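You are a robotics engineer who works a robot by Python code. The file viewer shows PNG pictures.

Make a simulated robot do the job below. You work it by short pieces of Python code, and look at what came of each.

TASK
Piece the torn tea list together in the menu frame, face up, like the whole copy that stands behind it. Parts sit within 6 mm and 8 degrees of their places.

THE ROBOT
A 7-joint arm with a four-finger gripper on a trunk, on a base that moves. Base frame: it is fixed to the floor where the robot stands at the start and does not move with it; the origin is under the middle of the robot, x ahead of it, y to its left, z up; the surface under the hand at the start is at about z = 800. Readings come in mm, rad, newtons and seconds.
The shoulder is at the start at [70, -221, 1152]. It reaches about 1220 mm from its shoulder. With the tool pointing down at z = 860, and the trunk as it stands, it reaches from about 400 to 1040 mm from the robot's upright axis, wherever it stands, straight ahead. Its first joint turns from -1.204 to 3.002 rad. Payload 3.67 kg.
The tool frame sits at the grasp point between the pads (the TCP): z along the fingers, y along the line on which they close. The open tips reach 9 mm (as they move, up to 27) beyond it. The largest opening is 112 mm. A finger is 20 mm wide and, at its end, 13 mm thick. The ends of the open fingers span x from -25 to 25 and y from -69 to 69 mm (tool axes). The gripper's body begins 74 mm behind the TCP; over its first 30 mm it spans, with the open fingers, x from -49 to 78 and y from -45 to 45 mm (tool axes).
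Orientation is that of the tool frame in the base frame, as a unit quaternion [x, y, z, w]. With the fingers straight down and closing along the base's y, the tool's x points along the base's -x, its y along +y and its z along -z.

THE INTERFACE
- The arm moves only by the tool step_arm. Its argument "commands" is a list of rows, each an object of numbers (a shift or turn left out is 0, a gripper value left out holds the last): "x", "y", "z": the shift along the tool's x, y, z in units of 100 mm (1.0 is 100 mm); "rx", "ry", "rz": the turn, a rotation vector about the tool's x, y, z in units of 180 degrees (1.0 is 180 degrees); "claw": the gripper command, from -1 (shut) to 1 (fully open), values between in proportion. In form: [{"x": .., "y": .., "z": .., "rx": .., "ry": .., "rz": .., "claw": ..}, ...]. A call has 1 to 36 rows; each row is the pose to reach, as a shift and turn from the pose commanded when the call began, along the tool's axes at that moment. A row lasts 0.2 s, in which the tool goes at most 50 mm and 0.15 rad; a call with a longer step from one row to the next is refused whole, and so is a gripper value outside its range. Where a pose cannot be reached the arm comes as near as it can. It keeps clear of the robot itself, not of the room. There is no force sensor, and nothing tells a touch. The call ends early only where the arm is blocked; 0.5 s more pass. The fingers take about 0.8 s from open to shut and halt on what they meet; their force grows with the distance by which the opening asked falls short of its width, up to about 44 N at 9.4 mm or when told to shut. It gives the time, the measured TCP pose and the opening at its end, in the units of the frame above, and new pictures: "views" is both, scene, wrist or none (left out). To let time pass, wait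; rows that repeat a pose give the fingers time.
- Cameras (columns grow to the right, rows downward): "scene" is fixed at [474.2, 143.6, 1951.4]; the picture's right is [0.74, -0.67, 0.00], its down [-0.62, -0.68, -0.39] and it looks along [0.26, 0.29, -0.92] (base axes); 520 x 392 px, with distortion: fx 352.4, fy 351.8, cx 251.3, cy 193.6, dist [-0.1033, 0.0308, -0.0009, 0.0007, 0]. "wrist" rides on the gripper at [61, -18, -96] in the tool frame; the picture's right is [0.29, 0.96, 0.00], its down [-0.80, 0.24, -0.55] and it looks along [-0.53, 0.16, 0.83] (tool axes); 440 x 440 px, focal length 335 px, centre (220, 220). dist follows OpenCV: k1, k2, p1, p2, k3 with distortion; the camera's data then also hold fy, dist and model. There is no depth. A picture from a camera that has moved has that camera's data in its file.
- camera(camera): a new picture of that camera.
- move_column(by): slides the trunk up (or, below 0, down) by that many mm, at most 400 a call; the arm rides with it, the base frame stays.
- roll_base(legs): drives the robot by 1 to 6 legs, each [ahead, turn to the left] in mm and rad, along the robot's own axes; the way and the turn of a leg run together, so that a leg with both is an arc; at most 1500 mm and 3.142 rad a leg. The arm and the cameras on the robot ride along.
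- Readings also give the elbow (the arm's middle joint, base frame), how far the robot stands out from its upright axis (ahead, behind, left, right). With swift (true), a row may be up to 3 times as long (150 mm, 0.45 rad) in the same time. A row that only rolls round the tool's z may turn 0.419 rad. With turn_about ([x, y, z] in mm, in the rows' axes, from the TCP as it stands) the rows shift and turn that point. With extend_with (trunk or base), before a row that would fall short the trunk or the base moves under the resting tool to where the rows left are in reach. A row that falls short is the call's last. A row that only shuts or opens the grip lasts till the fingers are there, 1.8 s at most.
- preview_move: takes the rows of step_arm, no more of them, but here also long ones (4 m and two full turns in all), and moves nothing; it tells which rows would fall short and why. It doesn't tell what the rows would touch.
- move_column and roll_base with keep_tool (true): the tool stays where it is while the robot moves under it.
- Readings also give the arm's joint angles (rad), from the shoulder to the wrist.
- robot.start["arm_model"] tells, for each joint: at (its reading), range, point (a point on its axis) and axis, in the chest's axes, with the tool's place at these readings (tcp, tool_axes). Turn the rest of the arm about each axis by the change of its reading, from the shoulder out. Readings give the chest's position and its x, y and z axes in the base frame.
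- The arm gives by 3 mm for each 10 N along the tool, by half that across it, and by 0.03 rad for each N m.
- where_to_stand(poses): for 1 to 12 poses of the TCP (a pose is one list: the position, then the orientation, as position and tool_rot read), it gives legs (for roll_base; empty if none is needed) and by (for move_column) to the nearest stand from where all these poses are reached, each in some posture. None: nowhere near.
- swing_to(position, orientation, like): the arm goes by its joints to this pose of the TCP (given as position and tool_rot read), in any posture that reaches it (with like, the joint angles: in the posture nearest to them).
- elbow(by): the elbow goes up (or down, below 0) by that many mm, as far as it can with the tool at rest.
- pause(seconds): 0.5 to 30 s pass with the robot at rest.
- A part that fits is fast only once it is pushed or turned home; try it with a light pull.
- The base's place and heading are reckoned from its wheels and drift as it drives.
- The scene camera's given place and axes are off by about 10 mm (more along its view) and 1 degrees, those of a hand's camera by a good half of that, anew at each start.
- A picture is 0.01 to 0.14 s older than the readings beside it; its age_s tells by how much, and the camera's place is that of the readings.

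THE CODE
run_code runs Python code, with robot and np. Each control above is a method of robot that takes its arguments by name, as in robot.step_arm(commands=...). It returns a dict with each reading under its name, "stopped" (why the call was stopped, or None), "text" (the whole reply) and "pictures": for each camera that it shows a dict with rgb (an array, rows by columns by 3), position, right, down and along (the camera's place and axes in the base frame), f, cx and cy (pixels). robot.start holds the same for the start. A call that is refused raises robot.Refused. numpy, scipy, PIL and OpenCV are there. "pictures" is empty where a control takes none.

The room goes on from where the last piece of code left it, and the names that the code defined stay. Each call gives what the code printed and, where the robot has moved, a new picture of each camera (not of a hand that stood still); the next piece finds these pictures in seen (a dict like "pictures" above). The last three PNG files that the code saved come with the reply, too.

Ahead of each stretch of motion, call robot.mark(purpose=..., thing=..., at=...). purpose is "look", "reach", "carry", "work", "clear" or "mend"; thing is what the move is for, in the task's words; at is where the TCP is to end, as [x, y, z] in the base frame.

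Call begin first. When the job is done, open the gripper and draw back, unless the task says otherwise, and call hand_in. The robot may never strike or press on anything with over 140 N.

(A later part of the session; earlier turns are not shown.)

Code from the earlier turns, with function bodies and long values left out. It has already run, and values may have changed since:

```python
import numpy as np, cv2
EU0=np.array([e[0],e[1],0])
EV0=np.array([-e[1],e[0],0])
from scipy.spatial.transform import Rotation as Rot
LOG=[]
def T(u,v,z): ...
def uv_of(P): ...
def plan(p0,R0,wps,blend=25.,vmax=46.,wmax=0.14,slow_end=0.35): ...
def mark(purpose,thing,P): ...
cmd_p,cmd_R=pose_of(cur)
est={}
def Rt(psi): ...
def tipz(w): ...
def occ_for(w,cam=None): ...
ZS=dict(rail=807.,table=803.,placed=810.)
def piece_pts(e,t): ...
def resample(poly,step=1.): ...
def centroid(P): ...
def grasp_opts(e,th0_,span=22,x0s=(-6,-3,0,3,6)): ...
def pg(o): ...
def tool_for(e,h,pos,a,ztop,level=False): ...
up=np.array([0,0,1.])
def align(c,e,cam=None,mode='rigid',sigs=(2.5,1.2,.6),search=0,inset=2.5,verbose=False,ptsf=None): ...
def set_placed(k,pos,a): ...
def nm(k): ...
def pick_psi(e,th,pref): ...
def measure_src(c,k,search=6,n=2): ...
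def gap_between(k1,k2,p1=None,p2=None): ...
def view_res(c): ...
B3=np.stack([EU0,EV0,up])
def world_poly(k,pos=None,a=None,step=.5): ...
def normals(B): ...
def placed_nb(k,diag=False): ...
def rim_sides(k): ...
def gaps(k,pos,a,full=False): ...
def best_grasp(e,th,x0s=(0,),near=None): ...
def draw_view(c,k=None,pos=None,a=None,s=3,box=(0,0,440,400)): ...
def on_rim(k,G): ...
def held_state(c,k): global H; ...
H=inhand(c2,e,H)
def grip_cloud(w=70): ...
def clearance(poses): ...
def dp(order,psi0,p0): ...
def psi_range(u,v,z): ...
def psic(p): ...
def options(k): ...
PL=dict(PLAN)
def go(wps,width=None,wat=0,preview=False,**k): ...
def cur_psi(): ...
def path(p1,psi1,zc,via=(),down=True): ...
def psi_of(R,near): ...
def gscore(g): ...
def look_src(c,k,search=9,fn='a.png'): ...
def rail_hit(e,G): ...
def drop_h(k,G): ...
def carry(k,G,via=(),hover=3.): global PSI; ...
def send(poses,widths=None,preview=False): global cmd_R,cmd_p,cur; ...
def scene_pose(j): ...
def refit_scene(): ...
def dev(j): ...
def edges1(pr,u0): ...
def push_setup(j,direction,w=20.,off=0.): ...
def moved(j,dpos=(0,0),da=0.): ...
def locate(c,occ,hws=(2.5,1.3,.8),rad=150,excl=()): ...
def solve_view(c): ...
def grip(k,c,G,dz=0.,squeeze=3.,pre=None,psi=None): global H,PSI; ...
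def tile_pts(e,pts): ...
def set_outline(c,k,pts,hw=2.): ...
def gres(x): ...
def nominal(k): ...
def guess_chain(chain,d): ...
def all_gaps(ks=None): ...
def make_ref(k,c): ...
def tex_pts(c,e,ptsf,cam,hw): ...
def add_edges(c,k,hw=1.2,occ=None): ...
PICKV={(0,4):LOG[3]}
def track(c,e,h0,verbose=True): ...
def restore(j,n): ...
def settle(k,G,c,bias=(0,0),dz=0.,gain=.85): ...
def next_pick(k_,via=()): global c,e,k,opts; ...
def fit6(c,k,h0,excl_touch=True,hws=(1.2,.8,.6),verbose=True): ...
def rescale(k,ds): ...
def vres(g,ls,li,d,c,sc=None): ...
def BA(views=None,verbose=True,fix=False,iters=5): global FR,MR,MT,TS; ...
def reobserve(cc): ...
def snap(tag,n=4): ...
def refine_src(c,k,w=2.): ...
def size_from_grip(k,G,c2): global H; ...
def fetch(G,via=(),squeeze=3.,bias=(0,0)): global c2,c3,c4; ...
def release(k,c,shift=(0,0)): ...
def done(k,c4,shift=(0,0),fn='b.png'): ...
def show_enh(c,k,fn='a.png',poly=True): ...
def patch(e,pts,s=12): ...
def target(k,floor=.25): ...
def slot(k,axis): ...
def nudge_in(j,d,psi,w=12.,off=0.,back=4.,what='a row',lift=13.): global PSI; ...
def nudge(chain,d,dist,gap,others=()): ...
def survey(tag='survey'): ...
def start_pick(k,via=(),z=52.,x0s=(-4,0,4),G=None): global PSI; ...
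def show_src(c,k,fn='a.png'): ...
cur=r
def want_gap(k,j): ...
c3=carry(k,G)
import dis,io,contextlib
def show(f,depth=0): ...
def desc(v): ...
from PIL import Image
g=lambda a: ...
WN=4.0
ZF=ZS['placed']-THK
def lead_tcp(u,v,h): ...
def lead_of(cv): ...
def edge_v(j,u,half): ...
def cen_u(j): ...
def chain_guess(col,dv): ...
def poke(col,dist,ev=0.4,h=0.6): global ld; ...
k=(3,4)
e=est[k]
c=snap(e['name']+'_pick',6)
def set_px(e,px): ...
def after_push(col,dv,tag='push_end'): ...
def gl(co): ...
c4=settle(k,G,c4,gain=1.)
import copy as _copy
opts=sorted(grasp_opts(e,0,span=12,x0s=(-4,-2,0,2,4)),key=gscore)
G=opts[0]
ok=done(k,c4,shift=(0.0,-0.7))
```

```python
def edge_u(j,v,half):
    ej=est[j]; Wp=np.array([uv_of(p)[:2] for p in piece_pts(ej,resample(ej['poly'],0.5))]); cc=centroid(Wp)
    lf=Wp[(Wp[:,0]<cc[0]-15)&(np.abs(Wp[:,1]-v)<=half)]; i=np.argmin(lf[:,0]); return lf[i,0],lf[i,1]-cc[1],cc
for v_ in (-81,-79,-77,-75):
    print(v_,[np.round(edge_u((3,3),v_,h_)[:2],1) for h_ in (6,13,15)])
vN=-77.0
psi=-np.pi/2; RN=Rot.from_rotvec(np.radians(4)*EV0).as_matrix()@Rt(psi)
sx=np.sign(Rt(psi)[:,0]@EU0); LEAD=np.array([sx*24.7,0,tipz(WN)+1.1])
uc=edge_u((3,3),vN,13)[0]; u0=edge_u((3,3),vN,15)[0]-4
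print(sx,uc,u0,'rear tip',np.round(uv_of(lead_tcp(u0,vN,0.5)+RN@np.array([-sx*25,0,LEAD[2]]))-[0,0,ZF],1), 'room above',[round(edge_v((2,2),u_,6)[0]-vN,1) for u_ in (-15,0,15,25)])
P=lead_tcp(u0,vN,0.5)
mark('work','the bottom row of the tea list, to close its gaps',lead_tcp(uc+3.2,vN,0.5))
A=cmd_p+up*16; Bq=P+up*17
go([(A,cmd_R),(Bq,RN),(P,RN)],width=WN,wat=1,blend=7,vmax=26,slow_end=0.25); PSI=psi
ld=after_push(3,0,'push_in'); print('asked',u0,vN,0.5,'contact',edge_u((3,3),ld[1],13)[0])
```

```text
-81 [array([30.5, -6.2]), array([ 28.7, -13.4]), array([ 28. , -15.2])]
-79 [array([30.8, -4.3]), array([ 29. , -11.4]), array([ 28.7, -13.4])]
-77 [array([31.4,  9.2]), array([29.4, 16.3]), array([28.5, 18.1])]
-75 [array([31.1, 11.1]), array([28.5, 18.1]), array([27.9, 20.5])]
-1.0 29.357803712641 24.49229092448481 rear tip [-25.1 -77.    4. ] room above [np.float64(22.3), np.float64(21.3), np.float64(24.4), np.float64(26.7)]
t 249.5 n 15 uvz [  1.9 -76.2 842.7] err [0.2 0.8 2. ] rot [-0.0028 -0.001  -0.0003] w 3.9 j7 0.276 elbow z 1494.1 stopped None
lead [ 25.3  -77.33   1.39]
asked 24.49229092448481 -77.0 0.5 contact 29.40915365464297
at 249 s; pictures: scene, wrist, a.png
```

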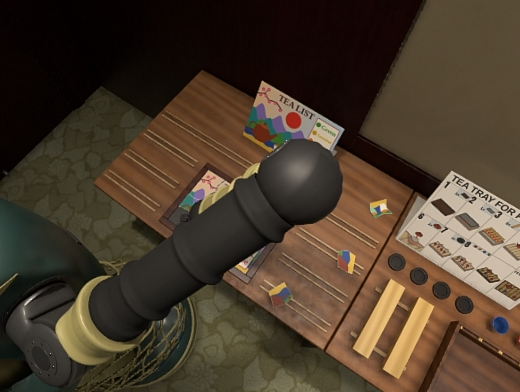

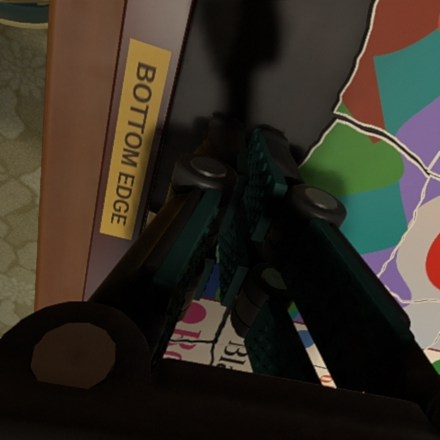

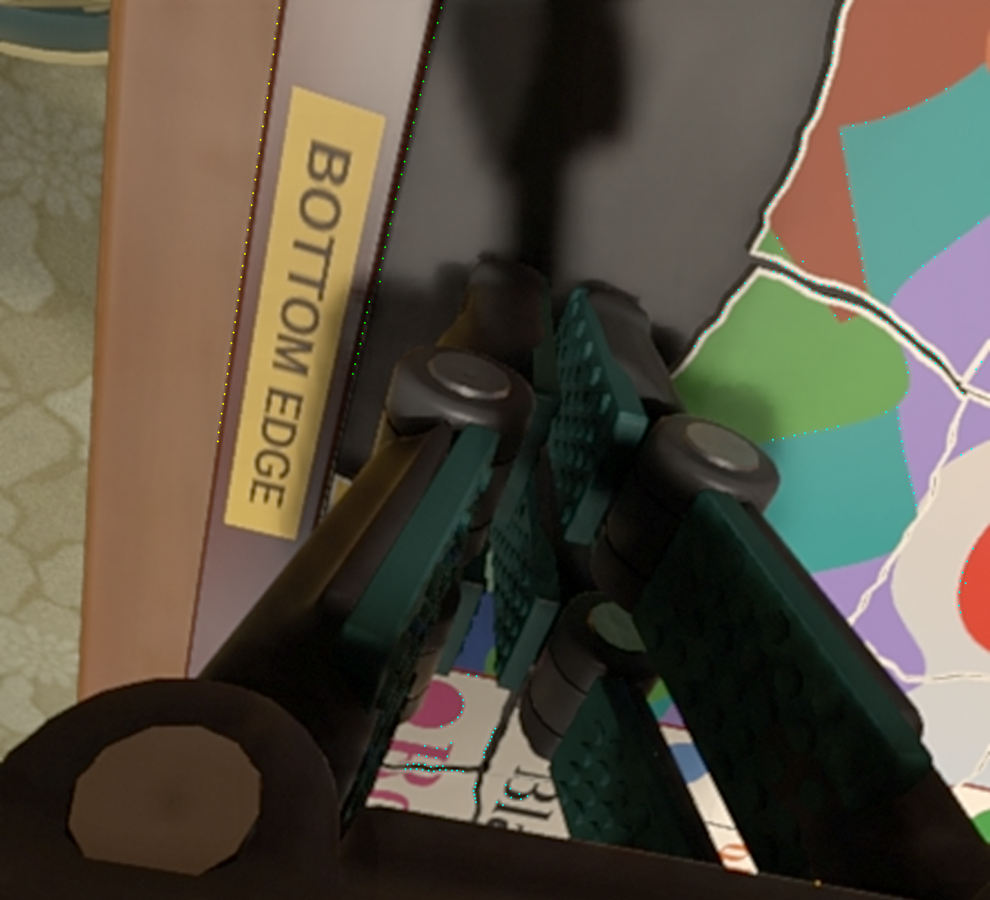

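```python
P0=cmd_p.copy(); du=29.4+3.2-ld[0]
send([(P0+EU0*du*f_-up*0.4,RN) for f_ in (0.45,0.8,1.0)])
o33=est[(3,3)]['pos'].copy(); o34=est[(3,4)]['pos'].copy()
moved((3,3),np.array([3.2,0])); moved((3,4),np.array([1.0,0]))
ld=after_push(3,0)
print(est[(3,3)]['pos']-o33,est[(3,4)]['pos']-o34, np.degrees([est[(3,3)]['a'],est[(3,4)]['a']]), [(o['k'],len(o['t'])) for o in LOG[-1]['eo']])
```

```text
t 250.4 n 3 uvz [  6.6 -78.9 842.1] err [-2.5 -1.9  1.8] rot [-0.0028 -0.001  -0.0003] w 3.7 j7 0.267 elbow z 1496.3 stopped None
lead [ 30.42 -77.49   1.1 ]
[ 1.26826852 -0.3051872 ] [-0.1795439   0.05192061] [ 0.90099254 -1.14852959] [((1, 2), 8), ((2, 1), 47), ((2, 1), 26), ((2, 2), 42), ((2, 2), 26), ((2, 4), 10), ((2, 4), 11), ((3, 3), 14), ((3, 3), 16), ((3, 4), 21), ((3, 4), 10)]
at 250 s; pictures: scene, wrist, a.png
```

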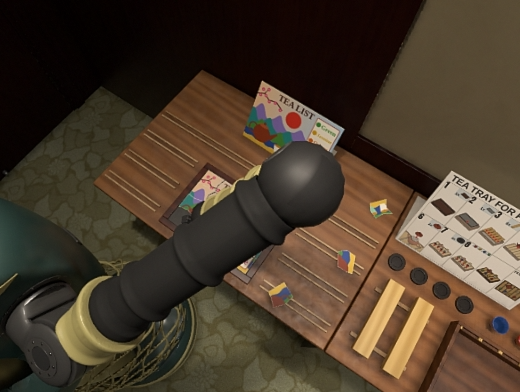

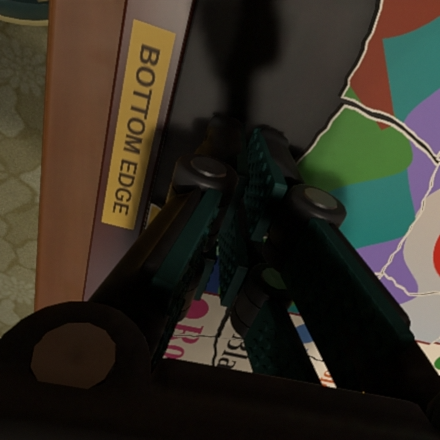

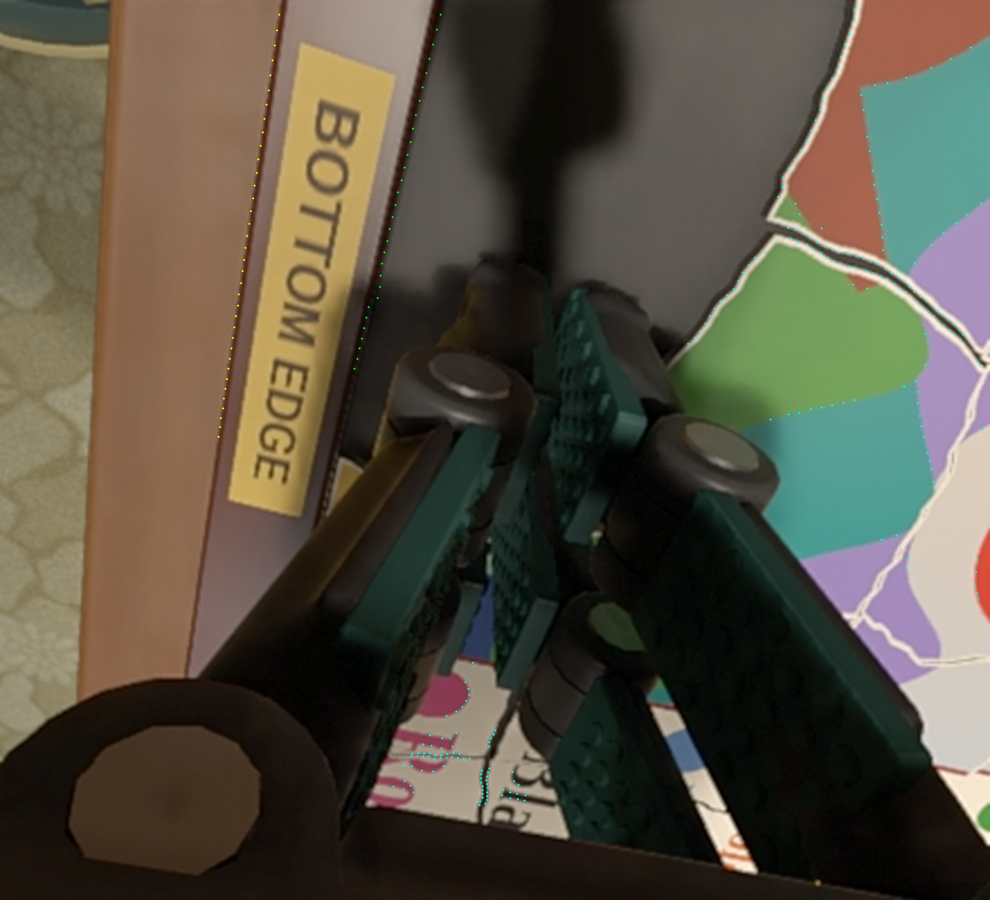

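```python
P0=cmd_p.copy()
send([(P0+EU0*2.0*f_,RN) for f_ in (0.7,1.0)])
moved((3,3),np.array([2.0,0])); moved((3,4),np.array([1.1,0]))
ld=after_push(3,0)
print(est[(3,3)]['pos']-o33,est[(3,4)]['pos']-o34, np.degrees([est[(3,3)]['a'],est[(3,4)]['a']]), [(o['k'],len(o['t'])) for o in LOG[-1]['eo']])
print(gaps((3,3),est[(3,3)]['pos'],est[(3,3)]['a']),gaps((3,4),est[(3,4)]['pos'],est[(3,4)]['a']))
```

```text
t 251.1 n 2 uvz [  9.1 -78.  840.7] err [-2.  -1.   0.4] rot [-0.0028 -0.001  -0.0003] w 3.7 j7 0.265 elbow z 1497.4 stopped None
lead [ 32.61 -77.51   0.5 ]
[ 3.31151439 -0.55334925] [ 0.62787744 -0.18464292] [ 0.16495029 -0.15731591] [((2, 1), 46), ((2, 1), 25), ((2, 2), 41), ((2, 2), 28), ((2, 4), 11), ((2, 4), 11), ((3, 3), 16), ((3, 4), 10), ((3, 4), 9)]
{(2, 2): (4.24, 4.44), (2, 3): (3.06, 3.28), (2, 4): (2.84, 3.69), (3, 4): (-1.08, -0.63), 'rim3': (0.35, 0.61)} {(2, 3): (3.54, 3.92), (2, 4): (1.31, 1.85), (3, 3): (-1.06, -0.62), 'rim0': (1.18, 1.25), 'rim3': (1.05, 1.09)}
at 251 s; pictures: scene, wrist, a.png
```

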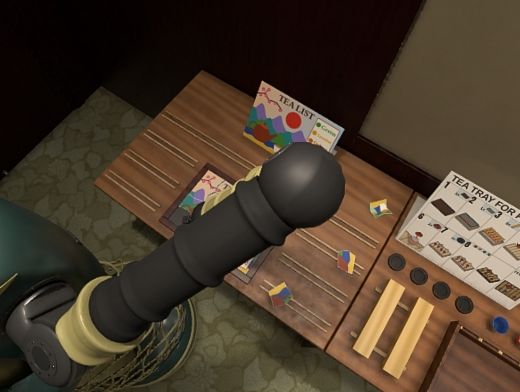

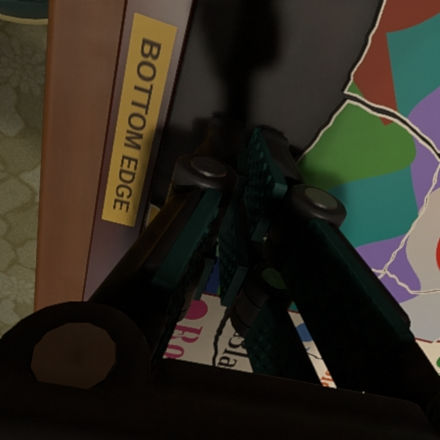

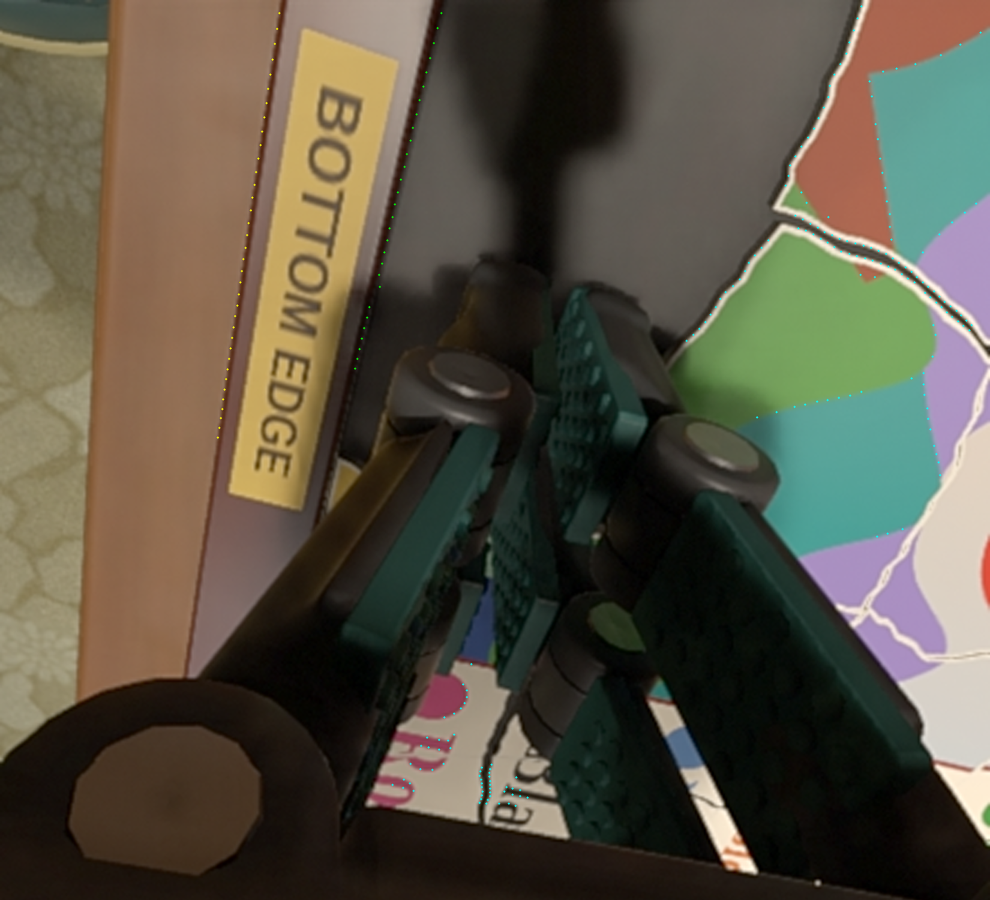

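```python
def pick_from_nudge(k_,D,via=()):
    global k,e,c,opts,PSI
    refit_scene(); k=k_; e=est[k]
    G=min(grasp_opts(e,PL[k][0],span=10,x0s=(-4,0,4)),key=gscore)
    psi=pick_psi(e,G['th'],np.radians(PL[k][1])); P=piece_pts(e,G['g'])
    mark('reach',nm(k),P+up*22.6)
    A=cmd_p-3*D+up*10; a_=uv_of(A); b_=uv_of(P); dd=(b_[:2]-a_[:2]); L_=np.linalg.norm(dd); dd/=L_
    w=[(A,RN),(T(*(a_[:2]+22*dd),870),Rt(PSI+(psi-PSI)*22/L_))]
    for v in via:
        fr=np.linalg.norm(np.array(v)-a_[:2])/L_; w.append((T(v[0],v[1],868),Rt(PSI+(psi-PSI)*min(fr,1))))
    w.append((P+up*52,Rt(psi)))
    go(w,width=min(G['W']+24,100),wat=2,blend=8); PSI=psi
    c=snap(e['name']+'_pick',6); c['occ']=occ_for(c['width']); PICKV[k]=c
    al=align(c,e,search=9,inset=3.5); print('ncc',al['ncc'],al['x'])
    if al['ncc']>0.6:
        measure_src(c,k,search=9,n=3); opts=refine_src(c,k); e['fine']=True
        for G in opts[:3]: pg(G)
    show_src(c,k)
try:
    pick_from_nudge((3,2),EU0)
except Exception as ex:
    print('ERR',repr(ex))
```

```text
t 255.4 n 16 uvz [411.1 342.4 857.1] err [ 1.7 -0.4  1.6] rot [ 0.0005  0.0019 -0.0022] w 81.1 j7 -2.484 elbow z 1303.4 stopped None
ncc 0.9370656081877976 [-0.97538913  1.54312312  0.37948202]
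(3, 2) [408.5 339. ] -130.1 ncc 0.96 vis 1.0 scale -0.015
refined: d [ 0.   0.5 -0.1] scale left -0.0124 extent [ -38.63 -112.82] [ 34.24 -55.16]
  template gap to (2, 2) [-0.23 -0.07  0.11]
  template gap to (3, 3) [0.48 0.66 0.71]
th 91.5 x0 -2 W 55.9 depth 2.64 [ -3.  -85.1] [0.1 0.  0.9 0. ] [-25.  25.  -8.  22.]
th 92.5 x0 0 W 56.2 depth 1.80 [ -1.  -85.3] [0.  0.1 1.2 0. ] [-24.  24.  -6.  24.]
th 90.0 x0 -6 W 54.8 depth 4.20 [ -6.9 -85. ] [0. 0. 0. 0.] [-24.  24. -22.  14.]
at 255 s; pictures: scene, wrist, a.png
```

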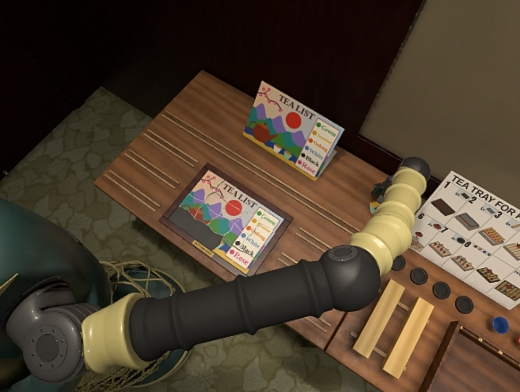

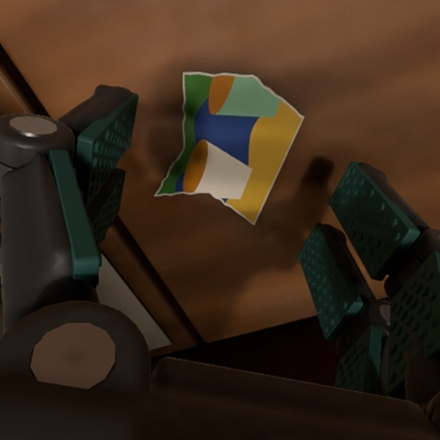

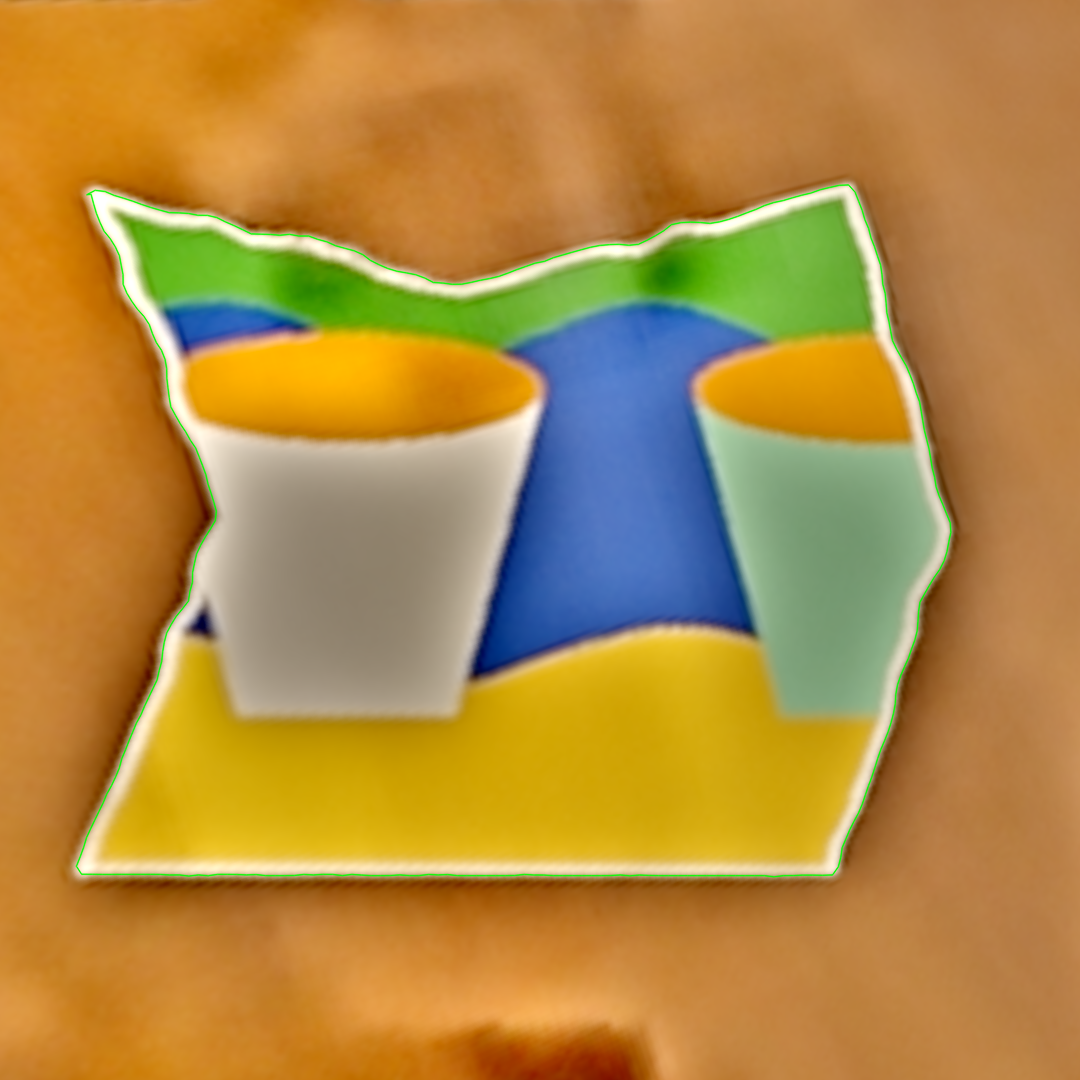

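```python
print(slot(k,1),gaps(k,*target(k)))
G=opts[2]; pg(G)
try:
    fetch(G)
except Exception as ex:
    print('ERR',repr(ex))
```

```text
4.802401411082237 {(2, 1): (2.21, 3.3), (2, 2): (1.46, 1.94), (2, 3): (2.19, 3.36), (3, 3): (0.11, 1.02), 'rim3': (1.72, 1.77)}
th 90.0 x0 -6 W 54.8 depth 4.20 [ -6.9 -85. ] [0. 0. 0. 0.] [-24.  24. -22.  14.]
t 257.3 n 6 uvz [413.  342.6 827. ] err [ 0.8 -2.2  2.1] rot [ 0.0029  0.0034 -0.001 ] w 54.4 j7 -2.499 elbow z 1283.9 stopped None
in hand [ 7.04 -0.03 23.71] yaw -0.14 tilt [-0.01 -0.43] n 120 res 0.01 y span -27.35 27.74 tip 25.35
grip ok True overlap 1.64 touch True
size cues % [ 0.   -0.29 -0.23] -> h [ 7.14 -0.09 23.45] [-0.18 -0.12 -0.4 ]
ERR RuntimeError('would fall short: row 14, 15, 16 (row 14: joint 7 at its end (1 is at the shoulder); short by 15.0 mm and 0.07 rad; another posture of the arm reaches the last pose; with extend_with the robot looks for a place from which the rows are in reach)')
at 257 s; pictures: scene, wrist
```

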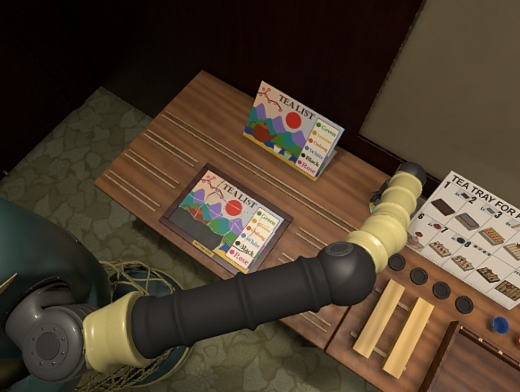

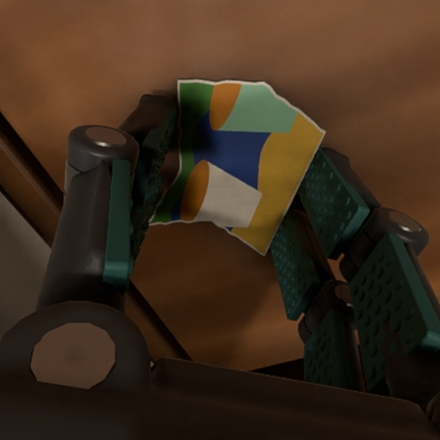

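```python
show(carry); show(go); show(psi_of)
dis.dis(fetch)
```

```text
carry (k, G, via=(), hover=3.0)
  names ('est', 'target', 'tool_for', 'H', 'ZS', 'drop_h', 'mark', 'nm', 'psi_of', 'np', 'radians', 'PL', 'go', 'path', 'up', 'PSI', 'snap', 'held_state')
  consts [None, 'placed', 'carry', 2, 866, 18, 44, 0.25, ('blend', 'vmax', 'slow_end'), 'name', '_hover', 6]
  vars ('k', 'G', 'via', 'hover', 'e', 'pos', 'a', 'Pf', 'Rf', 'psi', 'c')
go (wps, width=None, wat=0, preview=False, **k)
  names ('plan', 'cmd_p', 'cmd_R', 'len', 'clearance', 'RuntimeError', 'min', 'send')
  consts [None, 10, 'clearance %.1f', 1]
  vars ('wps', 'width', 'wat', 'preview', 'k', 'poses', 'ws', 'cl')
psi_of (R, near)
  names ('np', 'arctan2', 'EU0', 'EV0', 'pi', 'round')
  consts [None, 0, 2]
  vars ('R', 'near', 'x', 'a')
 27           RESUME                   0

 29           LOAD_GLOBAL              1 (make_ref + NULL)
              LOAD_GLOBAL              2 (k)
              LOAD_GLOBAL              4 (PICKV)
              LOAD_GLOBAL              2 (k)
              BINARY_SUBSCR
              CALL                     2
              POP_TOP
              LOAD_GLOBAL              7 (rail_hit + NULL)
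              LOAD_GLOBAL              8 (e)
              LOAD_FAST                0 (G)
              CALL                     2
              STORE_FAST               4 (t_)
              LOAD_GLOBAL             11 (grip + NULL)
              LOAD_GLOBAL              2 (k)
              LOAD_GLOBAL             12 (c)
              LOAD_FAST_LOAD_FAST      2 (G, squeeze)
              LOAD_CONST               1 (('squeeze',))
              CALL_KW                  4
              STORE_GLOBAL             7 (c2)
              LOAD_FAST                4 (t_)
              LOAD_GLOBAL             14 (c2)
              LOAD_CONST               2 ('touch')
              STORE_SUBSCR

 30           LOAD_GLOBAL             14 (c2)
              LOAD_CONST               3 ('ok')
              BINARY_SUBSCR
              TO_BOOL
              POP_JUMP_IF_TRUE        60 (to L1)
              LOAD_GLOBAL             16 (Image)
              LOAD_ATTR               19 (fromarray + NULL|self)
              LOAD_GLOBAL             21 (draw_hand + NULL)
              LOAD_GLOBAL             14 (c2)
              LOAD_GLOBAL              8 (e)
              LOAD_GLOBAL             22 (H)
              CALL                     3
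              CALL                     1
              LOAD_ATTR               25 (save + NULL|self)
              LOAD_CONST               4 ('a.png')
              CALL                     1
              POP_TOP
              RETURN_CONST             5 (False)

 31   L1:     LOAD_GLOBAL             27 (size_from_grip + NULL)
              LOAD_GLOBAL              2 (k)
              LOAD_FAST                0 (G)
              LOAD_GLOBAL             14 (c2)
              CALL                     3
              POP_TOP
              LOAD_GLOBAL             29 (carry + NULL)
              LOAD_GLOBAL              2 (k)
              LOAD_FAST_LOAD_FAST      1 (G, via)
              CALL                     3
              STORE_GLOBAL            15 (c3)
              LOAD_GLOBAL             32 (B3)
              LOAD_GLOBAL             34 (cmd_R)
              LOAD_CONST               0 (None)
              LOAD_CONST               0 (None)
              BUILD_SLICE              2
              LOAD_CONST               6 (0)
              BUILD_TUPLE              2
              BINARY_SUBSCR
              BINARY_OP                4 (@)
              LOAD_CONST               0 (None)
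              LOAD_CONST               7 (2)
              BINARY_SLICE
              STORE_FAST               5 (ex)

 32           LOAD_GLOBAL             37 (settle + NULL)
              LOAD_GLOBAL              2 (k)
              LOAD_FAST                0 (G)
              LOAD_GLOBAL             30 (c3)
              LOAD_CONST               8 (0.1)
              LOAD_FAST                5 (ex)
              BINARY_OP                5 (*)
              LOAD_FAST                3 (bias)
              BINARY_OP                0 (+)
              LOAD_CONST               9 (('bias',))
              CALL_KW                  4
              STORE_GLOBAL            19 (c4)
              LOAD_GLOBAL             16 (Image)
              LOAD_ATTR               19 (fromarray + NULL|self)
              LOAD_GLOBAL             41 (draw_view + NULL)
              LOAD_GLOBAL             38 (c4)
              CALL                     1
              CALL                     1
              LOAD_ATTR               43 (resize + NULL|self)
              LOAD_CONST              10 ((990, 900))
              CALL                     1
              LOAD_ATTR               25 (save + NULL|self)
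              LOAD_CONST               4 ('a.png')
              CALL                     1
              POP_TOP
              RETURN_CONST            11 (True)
at 257 s; pictures: none, as the robot has not moved
```

```python
def brief(f):
    out=[]
    for i in dis.get_instructions(f):
        if i.opname in('RESUME','POP_TOP','PUSH_NULL','SWAP','COPY'): continue
        a=i.argrepr.replace(' + NULL|self','').replace(' + NULL','')
        out.append({'CALL':'call%s'%i.arg,'CALL_KW':'callkw','BINARY_SUBSCR':'[]'}.get(i.opname,('>'+a if i.opname.startswith('STORE') else a) or i.opname.lower()))
    print(' '.join(out))
brief(carry); print(); brief(fetch); print(); brief(psi_of); print(); brief(go)
```

```text
est k [] >e target k call1 unpack_sequence >pos, a tool_for e H pos, a ZS 'placed' [] drop_h k, G call2 + call5 unpack_sequence >Pf, Rf mark 'carry' nm k call1 Pf call3 psi_of Rf np radians PL k [] 2 [] call1 call2 >psi go path Pf up hover * + psi 866 via call4 18 44 0.25 ('blend', 'vmax', 'slow_end') callkw psi >PSI snap e 'name' [] '_hover' + 6 call2 >c held_state c, k call2 c return_value

make_ref k PICKV k [] call2 rail_hit e G call2 >t_ grip k c G, squeeze ('squeeze',) callkw >c2 t_ c2 'touch' > c2 'ok' [] to_bool to L1 Image fromarray draw_hand c2 e H call3 call1 save 'a.png' call1 False size_from_grip k G c2 call3 carry k G, via call3 >c3 B3 cmd_R None None build_slice 0 build_tuple [] @ None 2 binary_slice >ex settle k G c3 0.1 ex * bias + ('bias',) callkw >c4 Image fromarray draw_view c4 call1 call1 resize (990, 900) call1 save 'a.png' call1 True

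R None None build_slice 0 build_tuple [] unary_negative >x np arctan2 x EU0 @ unary_negative x EV0 @ call2 >a, a 2 np pi * np round near, a - 2 np pi * / call1 * + return_value

plan cmd_p cmd_R wps build_tuple build_map k dict_merge call_function_ex >poses None build_list len poses call1 * >ws clearance poses call1 >cl cl 10 bool(<) to L1 RuntimeError 'clearance %.1f' cl % call1 raise_varargs width to L2 width, ws min wat len poses call1 1 - call2 > send poses, ws preview call3 return_value
at 257 s; pictures: none, as the robot has not moved
```

```python
pos_,a_=target(k); Pf,Rf=tool_for(e,H,pos_,a_,ZS['placed']+drop_h(k,G))
print(np.round(uv_of(Pf),1),np.degrees(psi_of(Rf,np.pi/2)),np.degrees(PSI), np.round(robot.start['arm_model']['range'],2).tolist(), np.round(cur['joint angles'],2), cur['elbow'])
def pv(w,**kw):
    try:
        poses=plan(cmd_p,cmd_R,w,blend=18,vmax=44,slow_end=0.25); cl=clearance(poses)
        r_=send(poses,[None]*len(poses),True); return len(poses),round(cl,1),str(r_)[:230]
    except Exception as ex: return 'ERR '+str(ex)[:230]
p90=psi_of(Rf,np.pi/2)
print('a',pv(path(Pf+up*3,p90-2*np.pi,866,[(300,230),(150,80)])))
S=uv_of(cmd_p); F=uv_of(Pf)
for frs in ((0.0,0.1,0.4),(0.0,0.0,0.3),(0.1,0.3,0.6),(0.3,0.6,0.9)):
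    w=[(T(S[0],S[1],866),Rt(PSI))]+[(T(*(S[:2]+(F[:2]-S[:2])*s_),866),Rt(PSI+(p90-PSI)*f_)) for s_,f_ in zip((0.25,0.5,0.75),frs)]+[(T(F[0],F[1],866),Rt(p90)),(Pf+up*3,Rt(p90))]
    print(frs,pv(w))
```

```text
[ -5.2 -78.  842.9] 89.61566892798604 -40.11958676139478 [[-1.15, 2.97], [-0.4, 2.57], [-2.57, 2.57], [0.03, 2.51], [-2.86, 2.86], [-2.01, 2.01], [-3.0, 3.0]] [ 1.76  0.72  0.61  0.98  2.24  1.01 -2.5 ] [698.2, 123.4, 1283.9]
a (33, np.float64(28.6), 'every row is in reach')
(0.0, 0.1, 0.4) (25, np.float64(28.5), 'every row is in reach')
(0.0, 0.0, 0.3) (27, np.float64(28.6), 'every row is in reach')
(0.1, 0.3, 0.6) (22, np.float64(28.6), 'every row is in reach')
(0.3, 0.6, 0.9) (22, np.float64(28.6), 'would fall short: row 11, 12, 13, 14, 15, 16, 17, 18, 19, 20, 21, 22 (row 11: joint 7 at its end (1 is at the shoulder); short by 5.0 mm and 0.017 rad; another posture of the arm reaches the last pose; with extend_with the robot l')
at 257 s; pictures: scene, wrist
```

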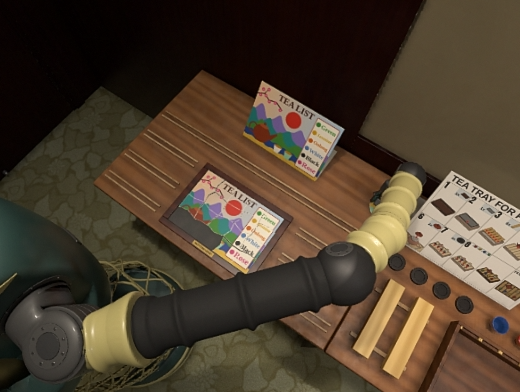

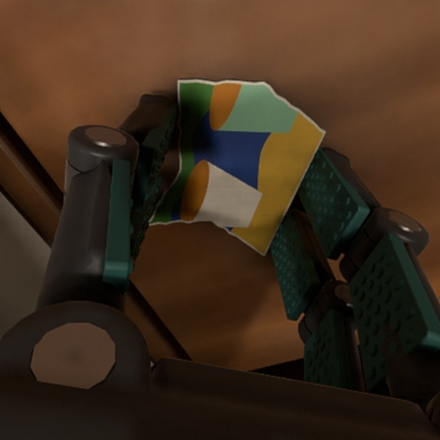

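```python
am=robot.start['arm_model']
AT=np.array(am['at'],float); PT=np.array(am['point'],float); AX=np.array(am['axis'],float); TCP0=np.array(am['tcp'],float); TA0=np.array(am['tool_axes'],float); RG=np.array(am['range'],float)
CP=np.array(cur['chest position'],float); CA=np.array(cur['chest axes'],float).reshape(3,3)
def fk(q):
    R=np.eye(3); t=np.zeros(3); pts=[]
    for i in range(7):
        pts.append(R@PT[i]+t)
        Ri=Rot.from_rotvec(AX[i]*(q[i]-AT[i])).as_matrix()
        t=t+R@(PT[i]-Ri@PT[i]); R=R@Ri
    W=lambda p: CP+CA.T@p
    return W(R@TCP0+t), CA.T@R@TA0.reshape(3,3).T, [W(p) for p in pts]
q0=np.array(cur['joint angles']); p_,R_,pts_=fk(q0); print(np.round(p_-np.array(cur['position']),1), np.round(pts_[3],0), cur['elbow'], np.round(Rot.from_matrix(R_.T@cmd_R).as_rotvec(),3))
def swivel_curve(P,R,qs,n=40,step=0.06):
    out=[]
    def solve(q):
        for it in range(30):
            p,Rr,_=fk(q); r=np.r_[(P-p)/300,Rot.from_matrix(R@Rr.T).as_rotvec()]
            J=np.zeros((6,7))
            for i in range(7):
                q2=q.copy(); q2[i]+=1e-5; p2,R2,_=fk(q2); J[:,i]=np.r_[(p2-p)/300,Rot.from_matrix(R2@Rr.T).as_rotvec()]/1e-5
            if np.linalg.norm(r)<1e-4: break
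            dq=np.linalg.pinv(J)@r; q=q+dq*min(1,0.2/np.abs(dq).max())
        return q,J
    q,J=solve(qs.copy()); qa=q.copy()
    for sg in (1,-1):
        q=qa.copy(); q,J=solve(q); nv=np.linalg.svd(J)[2][-1]*sg; o=[]
        for i in range(n):
            q,J=solve(q+nv*step); n2=np.linalg.svd(J)[2][-1]; nv=n2*np.sign(n2@nv)
            if i%8==7: o.append((round(float(q[6]),2),int(fk(q)[2][3][2])))
        out.append(o)
    return qa,out
q=q0.copy()
for s_ in (0,0.25,0.5,0.75,1.0):
    P_=T(*(S[:2]+(F[:2]-S[:2])*s_),866)
    q,o_=swivel_curve(P_,Rt(PSI),q)
    print(s_,'j7',round(q[6],2),'elbow z',int(fk(q)[2][3][2]),o_)
```

```text
[ 2.3  1.8 -0.9] [ 699.  124. 1284.] [698.2, 123.4, 1283.9] [ 0.001 -0.001  0.001]
0 j7 -2.48 elbow z 1309 [[(-2.4, 1264), (-2.37, 1214), (-2.36, 1163), (-2.38, 1110), (-2.44, 1057)], [(-2.61, 1343), (-2.77, 1363), (-2.95, 1367), (-3.12, 1354), (-3.27, 1325)]]
0.25 j7 -2.13 elbow z 1384 [[(-2.05, 1320), (-2.02, 1257), (-2.02, 1198), (-2.03, 1141), (-2.07, 1079)], [(-2.29, 1433), (-2.51, 1460), (-2.76, 1470), (-3.02, 1468), (-3.26, 1451)]]
0.5 j7 -1.77 elbow z 1440 [[(-1.94, 1493), (-2.19, 1518), (-2.48, 1527), (-2.79, 1529), (-3.09, 1526)], [(-1.71, 1363), (-1.7, 1288), (-1.71, 1226), (-1.73, 1171), (-1.75, 1113)]]
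0.75 j7 -1.32 elbow z 1489 [[(-1.43, 1542), (-1.7, 1556), (-2.02, 1560), (-2.35, 1561), (-2.68, 1561)], [(-1.32, 1404), (-1.34, 1316), (-1.37, 1244), (-1.4, 1183), (-1.44, 1125)]]
1.0 j7 -0.71 elbow z 1493 [[(-0.49, 1547), (-0.16, 1563), (0.18, 1567), (0.53, 1568), (0.87, 1568)], [(-0.84, 1403), (-0.93, 1306), (-0.99, 1221), (-1.05, 1146), (-1.11, 1075)]]
at 257 s; pictures: none, as the robot has not moved
```

```python
def carry2(frs):
    global PSI,c3,c4
    pos_,a_=target(k); Pf,Rf=tool_for(e,H,pos_,a_,ZS['placed']+drop_h(k,G))
    p1=psi_of(Rf,np.radians(PL[k][2])); S=uv_of(cmd_p); F=uv_of(Pf)
    w=[(T(S[0],S[1],866),Rt(PSI))]+[(T(*(S[:2]+(F[:2]-S[:2])*s_),866),Rt(PSI+(p1-PSI)*f_)) for s_,f_ in zip((0.25,0.5,0.75),frs)]+[(T(F[0],F[1],866),Rt(p1)),(Pf+up*3,Rt(p1))]
    mark('carry',nm(k),Pf)
    go(w,blend=18,vmax=44,slow_end=0.25); PSI=p1
    c3=snap(e['name']+'_hover',6); held_state(c3,k)
    ex_=(B3@cmd_R[:,0])[:2]
    c4=settle(k,G,c3,bias=0.1*ex_)
    Image.fromarray(draw_view(c4)).resize((990,900)).save('a.png')
try:
    carry2((0.03,0.15,0.45))
except Exception as ex:
    print('ERR',repr(ex))
```

```text
t 263.5 n 25 uvz [ -6.  -80.5 845.4] err [-0.9 -2.6 -0.5] rot [0.0041 0.0019 0.002 ] w 54.4 j7 -2.916 elbow z 1476.0 stopped None
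held: change [ 0.05 -0.04 -0.04] [-0.07  0.02 -0.01] n 115 95 res 0.19
d [ 1.2 -0.1 -0.3] sd [0.07 0.12 0.12] off target [-1.44 -1.42] -0.08 height 7.16 {(2, 1): (2.99, 3.58), (2, 2): (2.65, 3.26), (2, 3): (3.68, 4.06), (3, 3): (1.78, 2.25), 'rim3': (0.42, 0.46)}
step [ 1.37  1.21 -2.36] 0.08
t 264.2 n 1 uvz [ -4.5 -77.6 844.5] err [-0.7 -0.8  1. ] rot [0.0028 0.0003 0.0007] w 54.4 j7 -2.906 elbow z 1483.4 stopped None
held: change [ 0.    0.01 -0.02] [0.01 0.01 0.  ] n 116 95 res 0.2
d [ 0.2 -0.2 -1.2] sd [0.08 0.08 0.12] off target [-0.49  0.58] -0.04 height 5.31 {(2, 1): (2.7, 3.57), (2, 2): (0.86, 1.38), (2, 3): (1.5, 3.05), (3, 3): (0.62, 1.44), 'rim3': (2.39, 2.42)}
track err [-0.52 -1.4  -0.76] -> [-0.5  -0.66 -0.28] [-0.0009 -0.0018]
at 264 s; pictures: scene, wrist, a.png
```

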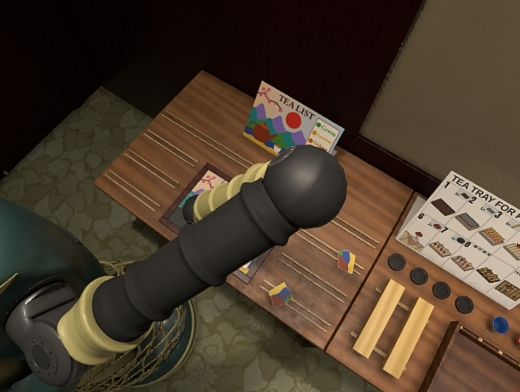

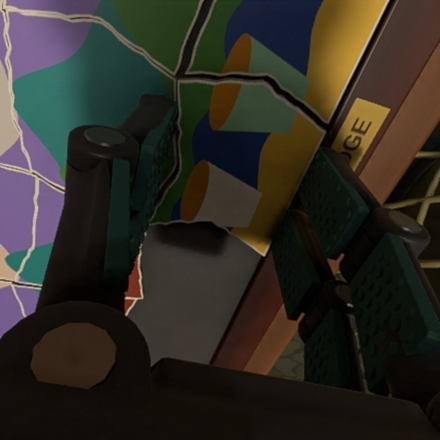

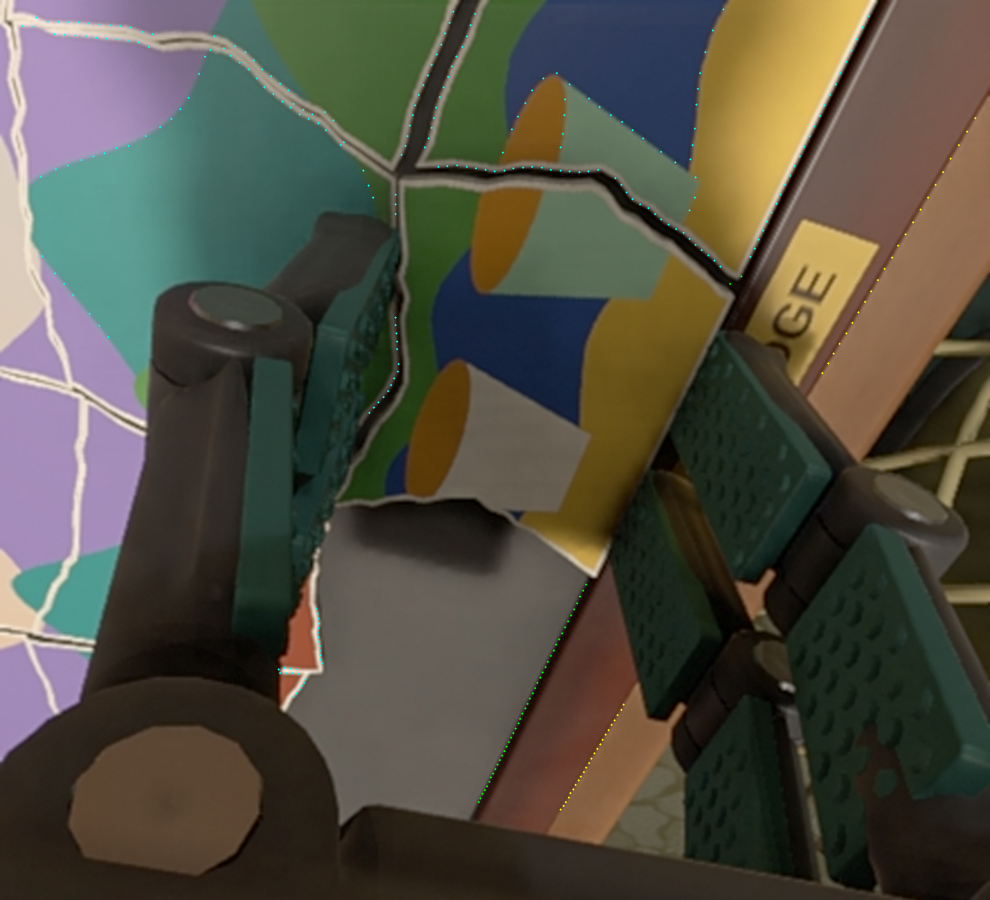

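```python
c4=settle(k,G,c4,gain=1.,bias=np.array([0.15,-0.2]))
```

```text
step [ 0.61 -0.75 -0.36] 0.04
t 264.8 n 1 uvz [ -4.4 -77.6 844.6] err [-1.3 -0.1  1.4] rot [0.0041 0.0019 0.0001] w 54.4 j7 -2.885 elbow z 1485.7 stopped None
held: change [-0.   -0.01 -0.01] [-0.01  0.01  0.01] n 118 95 res 0.18
d [ 0.1  0.1 -1. ] sd [0.08 0.08 0.12] off target [-0.71  0.47] -0.04 height 5.64 {(2, 1): (2.7, 3.41), (2, 2): (0.93, 1.42), (2, 3): (1.73, 3.11), (3, 3): (0.86, 1.64), 'rim3': (2.26, 2.3)}
track err [-0.5  -0.66 -0.28] -> [-1.31 -0.01  0.41] [-0.0018 -0.0031]
at 265 s; pictures: scene, wrist
```

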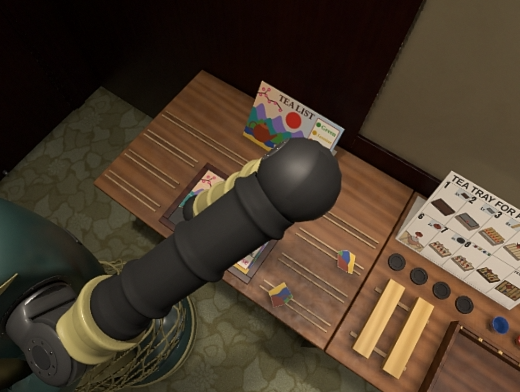

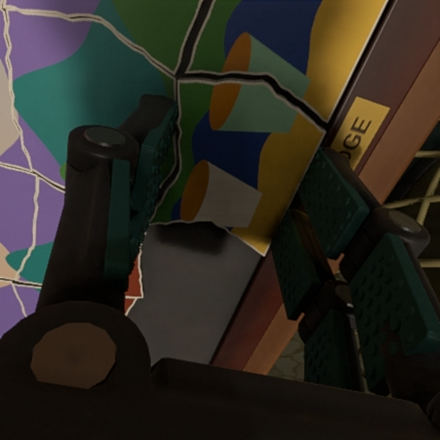

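```python
ok=done(k,c4)
print(ok)
for r_ in range(4): print([ (np.round(dev((r_,c_)),1).tolist(), 'L' if est[(r_,c_)].get('loose') else '') for c_ in range(5) if est[(r_,c_)]['cls']=='placed'])
print(np.round(cur['joint angles'],2))
```

```text
t 265.4 n 1 uvz [ -4.8 -77.7 844.9] err [-1.6 -0.2  1.7] rot [0.0041 0.0019 0.0001] w 64.0 j7 -2.887 elbow z 1485.7 stopped None
(3, 2) h [ 7.03  0.07 29.82] [-0.36  0.07  0.4 ] n 151 95 res 0.01 z over level: mean -0.45 min -0.63 max -0.28
in-hand shift [-0.16  0.19  6.44] -0.11 | off target [-0.57 -0.13] 0.06
placed (3, 2) vs nominal [2.47 1.28] 0.09 {(2, 1): (3.0, 3.61), (2, 2): (1.44, 1.99), (2, 3): (2.17, 3.4), (3, 3): (0.87, 1.33), 'rim3': (1.94, 2.0)} frame [  0.58   5.23  -0.   160.69 112.56] scale -0.32
flat True
True
[([-0.6, -1.2], ''), ([1.6, 0.6], ''), ([0.3, -0.2], ''), ([-0.5, -0.2], ''), ([-0.9, -0.8], 'L')]
[([-0.0, 1.4], 'L'), ([1.3, -1.2], 'L'), ([2.0, 0.3], 'L'), ([0.9, 0.9], 'L'), ([1.0, -0.0], 'L')]
[([1.6, 2.3], 'L'), ([1.5, 1.0], 'L'), ([1.7, 3.1], ''), ([1.1, 2.7], ''), ([0.6, 1.4], '')]
[([2.5, 1.3], ''), ([2.8, 0.4], ''), ([0.7, 1.0], 'L')]
[ 2.19  0.4   0.31  2.43  1.19  0.52 -2.89]
at 265 s; pictures: scene, wrist, b.png
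```

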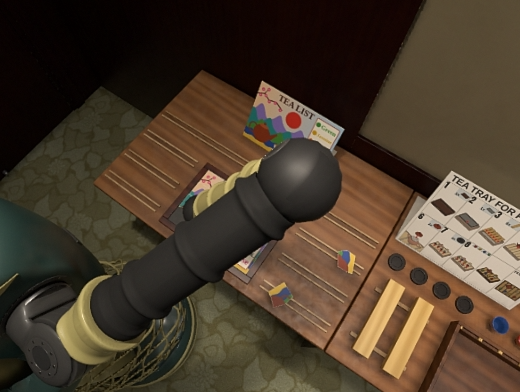

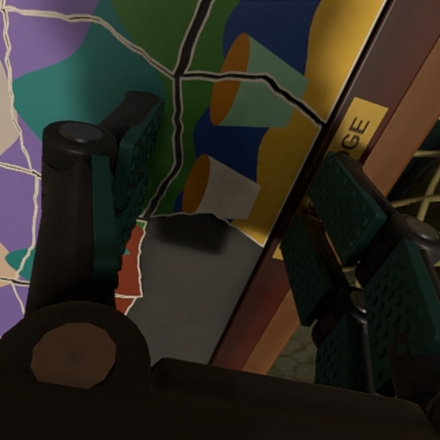

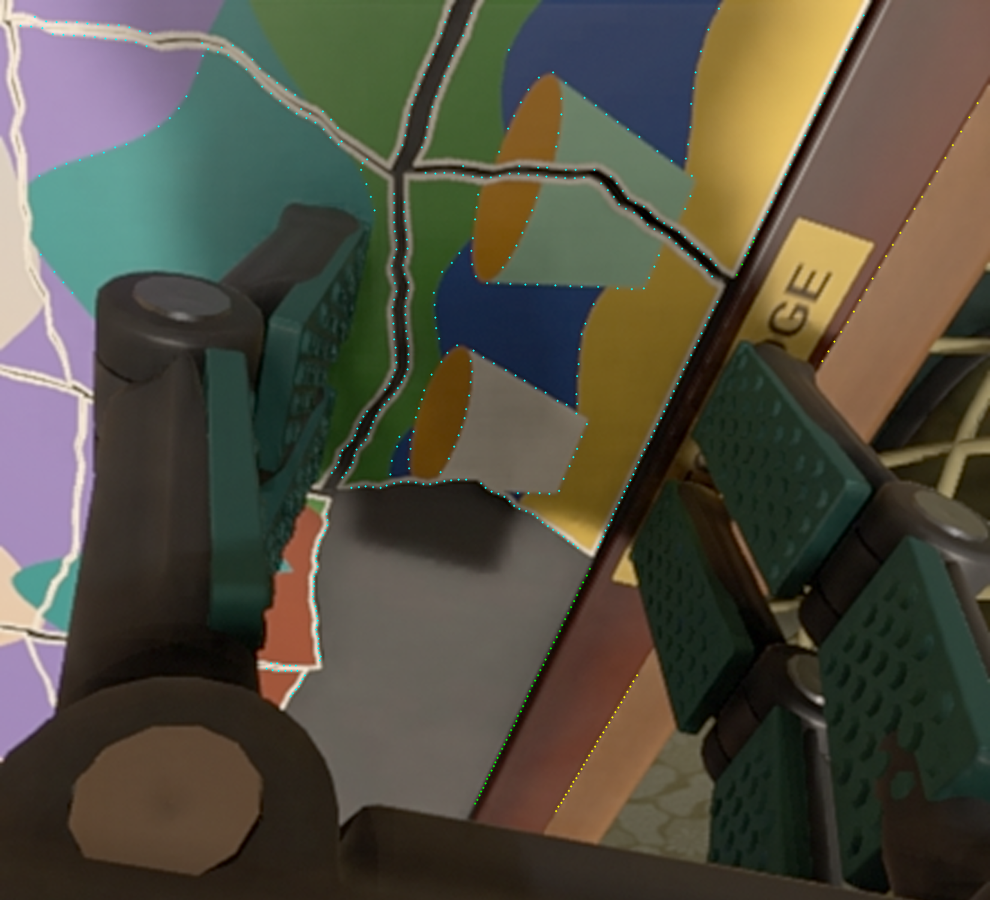

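```python
refit_scene()
for kk in ((3,1),(3,0)):
    e_=est[kk]; print(kk,np.round(e_['pos'],0),round(np.degrees(e_['a']),1))
    for th in (0,90):
        o=sorted(grasp_opts(e_,th,span=14,x0s=(-8,-4,0,4,8)),key=gscore)
        for G_ in o[:2]: pg(G_)
e_=est[(3,1)]; P=T(*e_['pos'],863)
for ps in (22,-68,-158):
    print(ps,pv(path(P,np.radians(ps),868,(),False)))
q=np.array(cur['joint angles']); S=uv_of(cmd_p); F=uv_of(P)
for s_ in (0,0.25,0.5,0.75,1.0):
    q,o_=swivel_curve(T(*(S[:2]+(F[:2]-S[:2])*s_),866),Rt(PSI+(np.radians(22)-PSI)*s_),q)
    print(s_,'j7',round(q[6],2),'j6',round(q[5],2),'elbow z',int(fk(q)[2][3][2]),o_)
Image.fromarray(np.hstack([seen['scene']['rgb'][235:345,255:365],robot.start['pictures']['scene']['rgb'][235:345,255:365]])).resize((1320,660),Image.LANCZOS).save('a.png')
```

```text
(3, 1) [396. 115.] 112.4
th 91.0 x0 0 W 57.3 depth 1.33 [-67.6 -85.6] [1.2 0.  0.5 0. ] [-5. 24. -6. 24.]
th 91.5 x0 8 W 57.4 depth 1.42 [-59.6 -85.6] [0.1 0.  0.7 0. ] [-6.  6. -6. 19.]
(3, 0) [282. -96.] -117.0
th 14.0 x0 -8 W 71.6 depth 2.71 [-131.6  -76.1] [0.  0.6 7.5 0. ] [-6.  6. -5. 24.]
th 0.0 x0 0 W 68.3 depth 0.05 [-126.3  -84.1] [ 0. 10.  0.  0.] [-20.   5. -23.  24.]
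th 90.0 x0 0 W 57.8 depth 1.69 [-130.4  -83.5] [1.3 0.  0.  0. ] [-6.  6. -6. 23.]
th 90.0 x0 4 W 57.3 depth 1.35 [-126.4  -83.8] [0.  0.6 0.  0. ] [-6.  5. -6. 19.]
22 (14, np.float64(144.8), 'every row is in reach')
-68 (23, np.float64(154.9), 'every row is in reach')
-158 (34, np.float64(144.8), 'every row is in reach')
0 j7 -2.93 j6 0.5 elbow z 1514 [[(-3.08, 1433), (-3.17, 1336), (-3.24, 1246), (-3.3, 1170), (-3.36, 1098)], [(-2.67, 1554), (-2.33, 1564), (-1.98, 1567), (-1.64, 1568), (-1.29, 1568)]]
0.25 j7 -3.08 j6 0.4 elbow z 1530 [[(-2.97, 1565), (-2.64, 1567), (-2.29, 1567), (-1.95, 1567), (-1.61, 1567)], [(-3.15, 1453), (-3.2, 1360), (-3.25, 1280), (-3.29, 1219), (-3.32, 1168)]]
0.5 j7 -3.29 j6 0.43 elbow z 1519 [[(-3.22, 1448), (-3.23, 1357), (-3.25, 1285), (-3.27, 1236), (-3.29, 1198)], [(-3.52, 1548), (-3.82, 1555), (-4.15, 1557), (-4.48, 1558), (-4.81, 1557)]]
0.75 j7 -3.37 j6 0.55 elbow z 1489 [[(-3.25, 1421), (-3.22, 1337), (-3.22, 1276), (-3.23, 1235), (-3.24, 1203)], [(-3.61, 1521), (-3.9, 1533), (-4.21, 1537), (-4.52, 1537), (-4.82, 1531)]]
1.0 j7 -3.38 j6 0.66 elbow z 1452 [[(-3.24, 1390), (-3.18, 1319), (-3.17, 1266), (-3.17, 1229), (-3.18, 1196)], [(-3.6, 1486), (-3.87, 1501), (-4.16, 1504), (-4.44, 1498), (-4.7, 1478)]]
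at 265 s; pictures: scene, wrist, a.png
```

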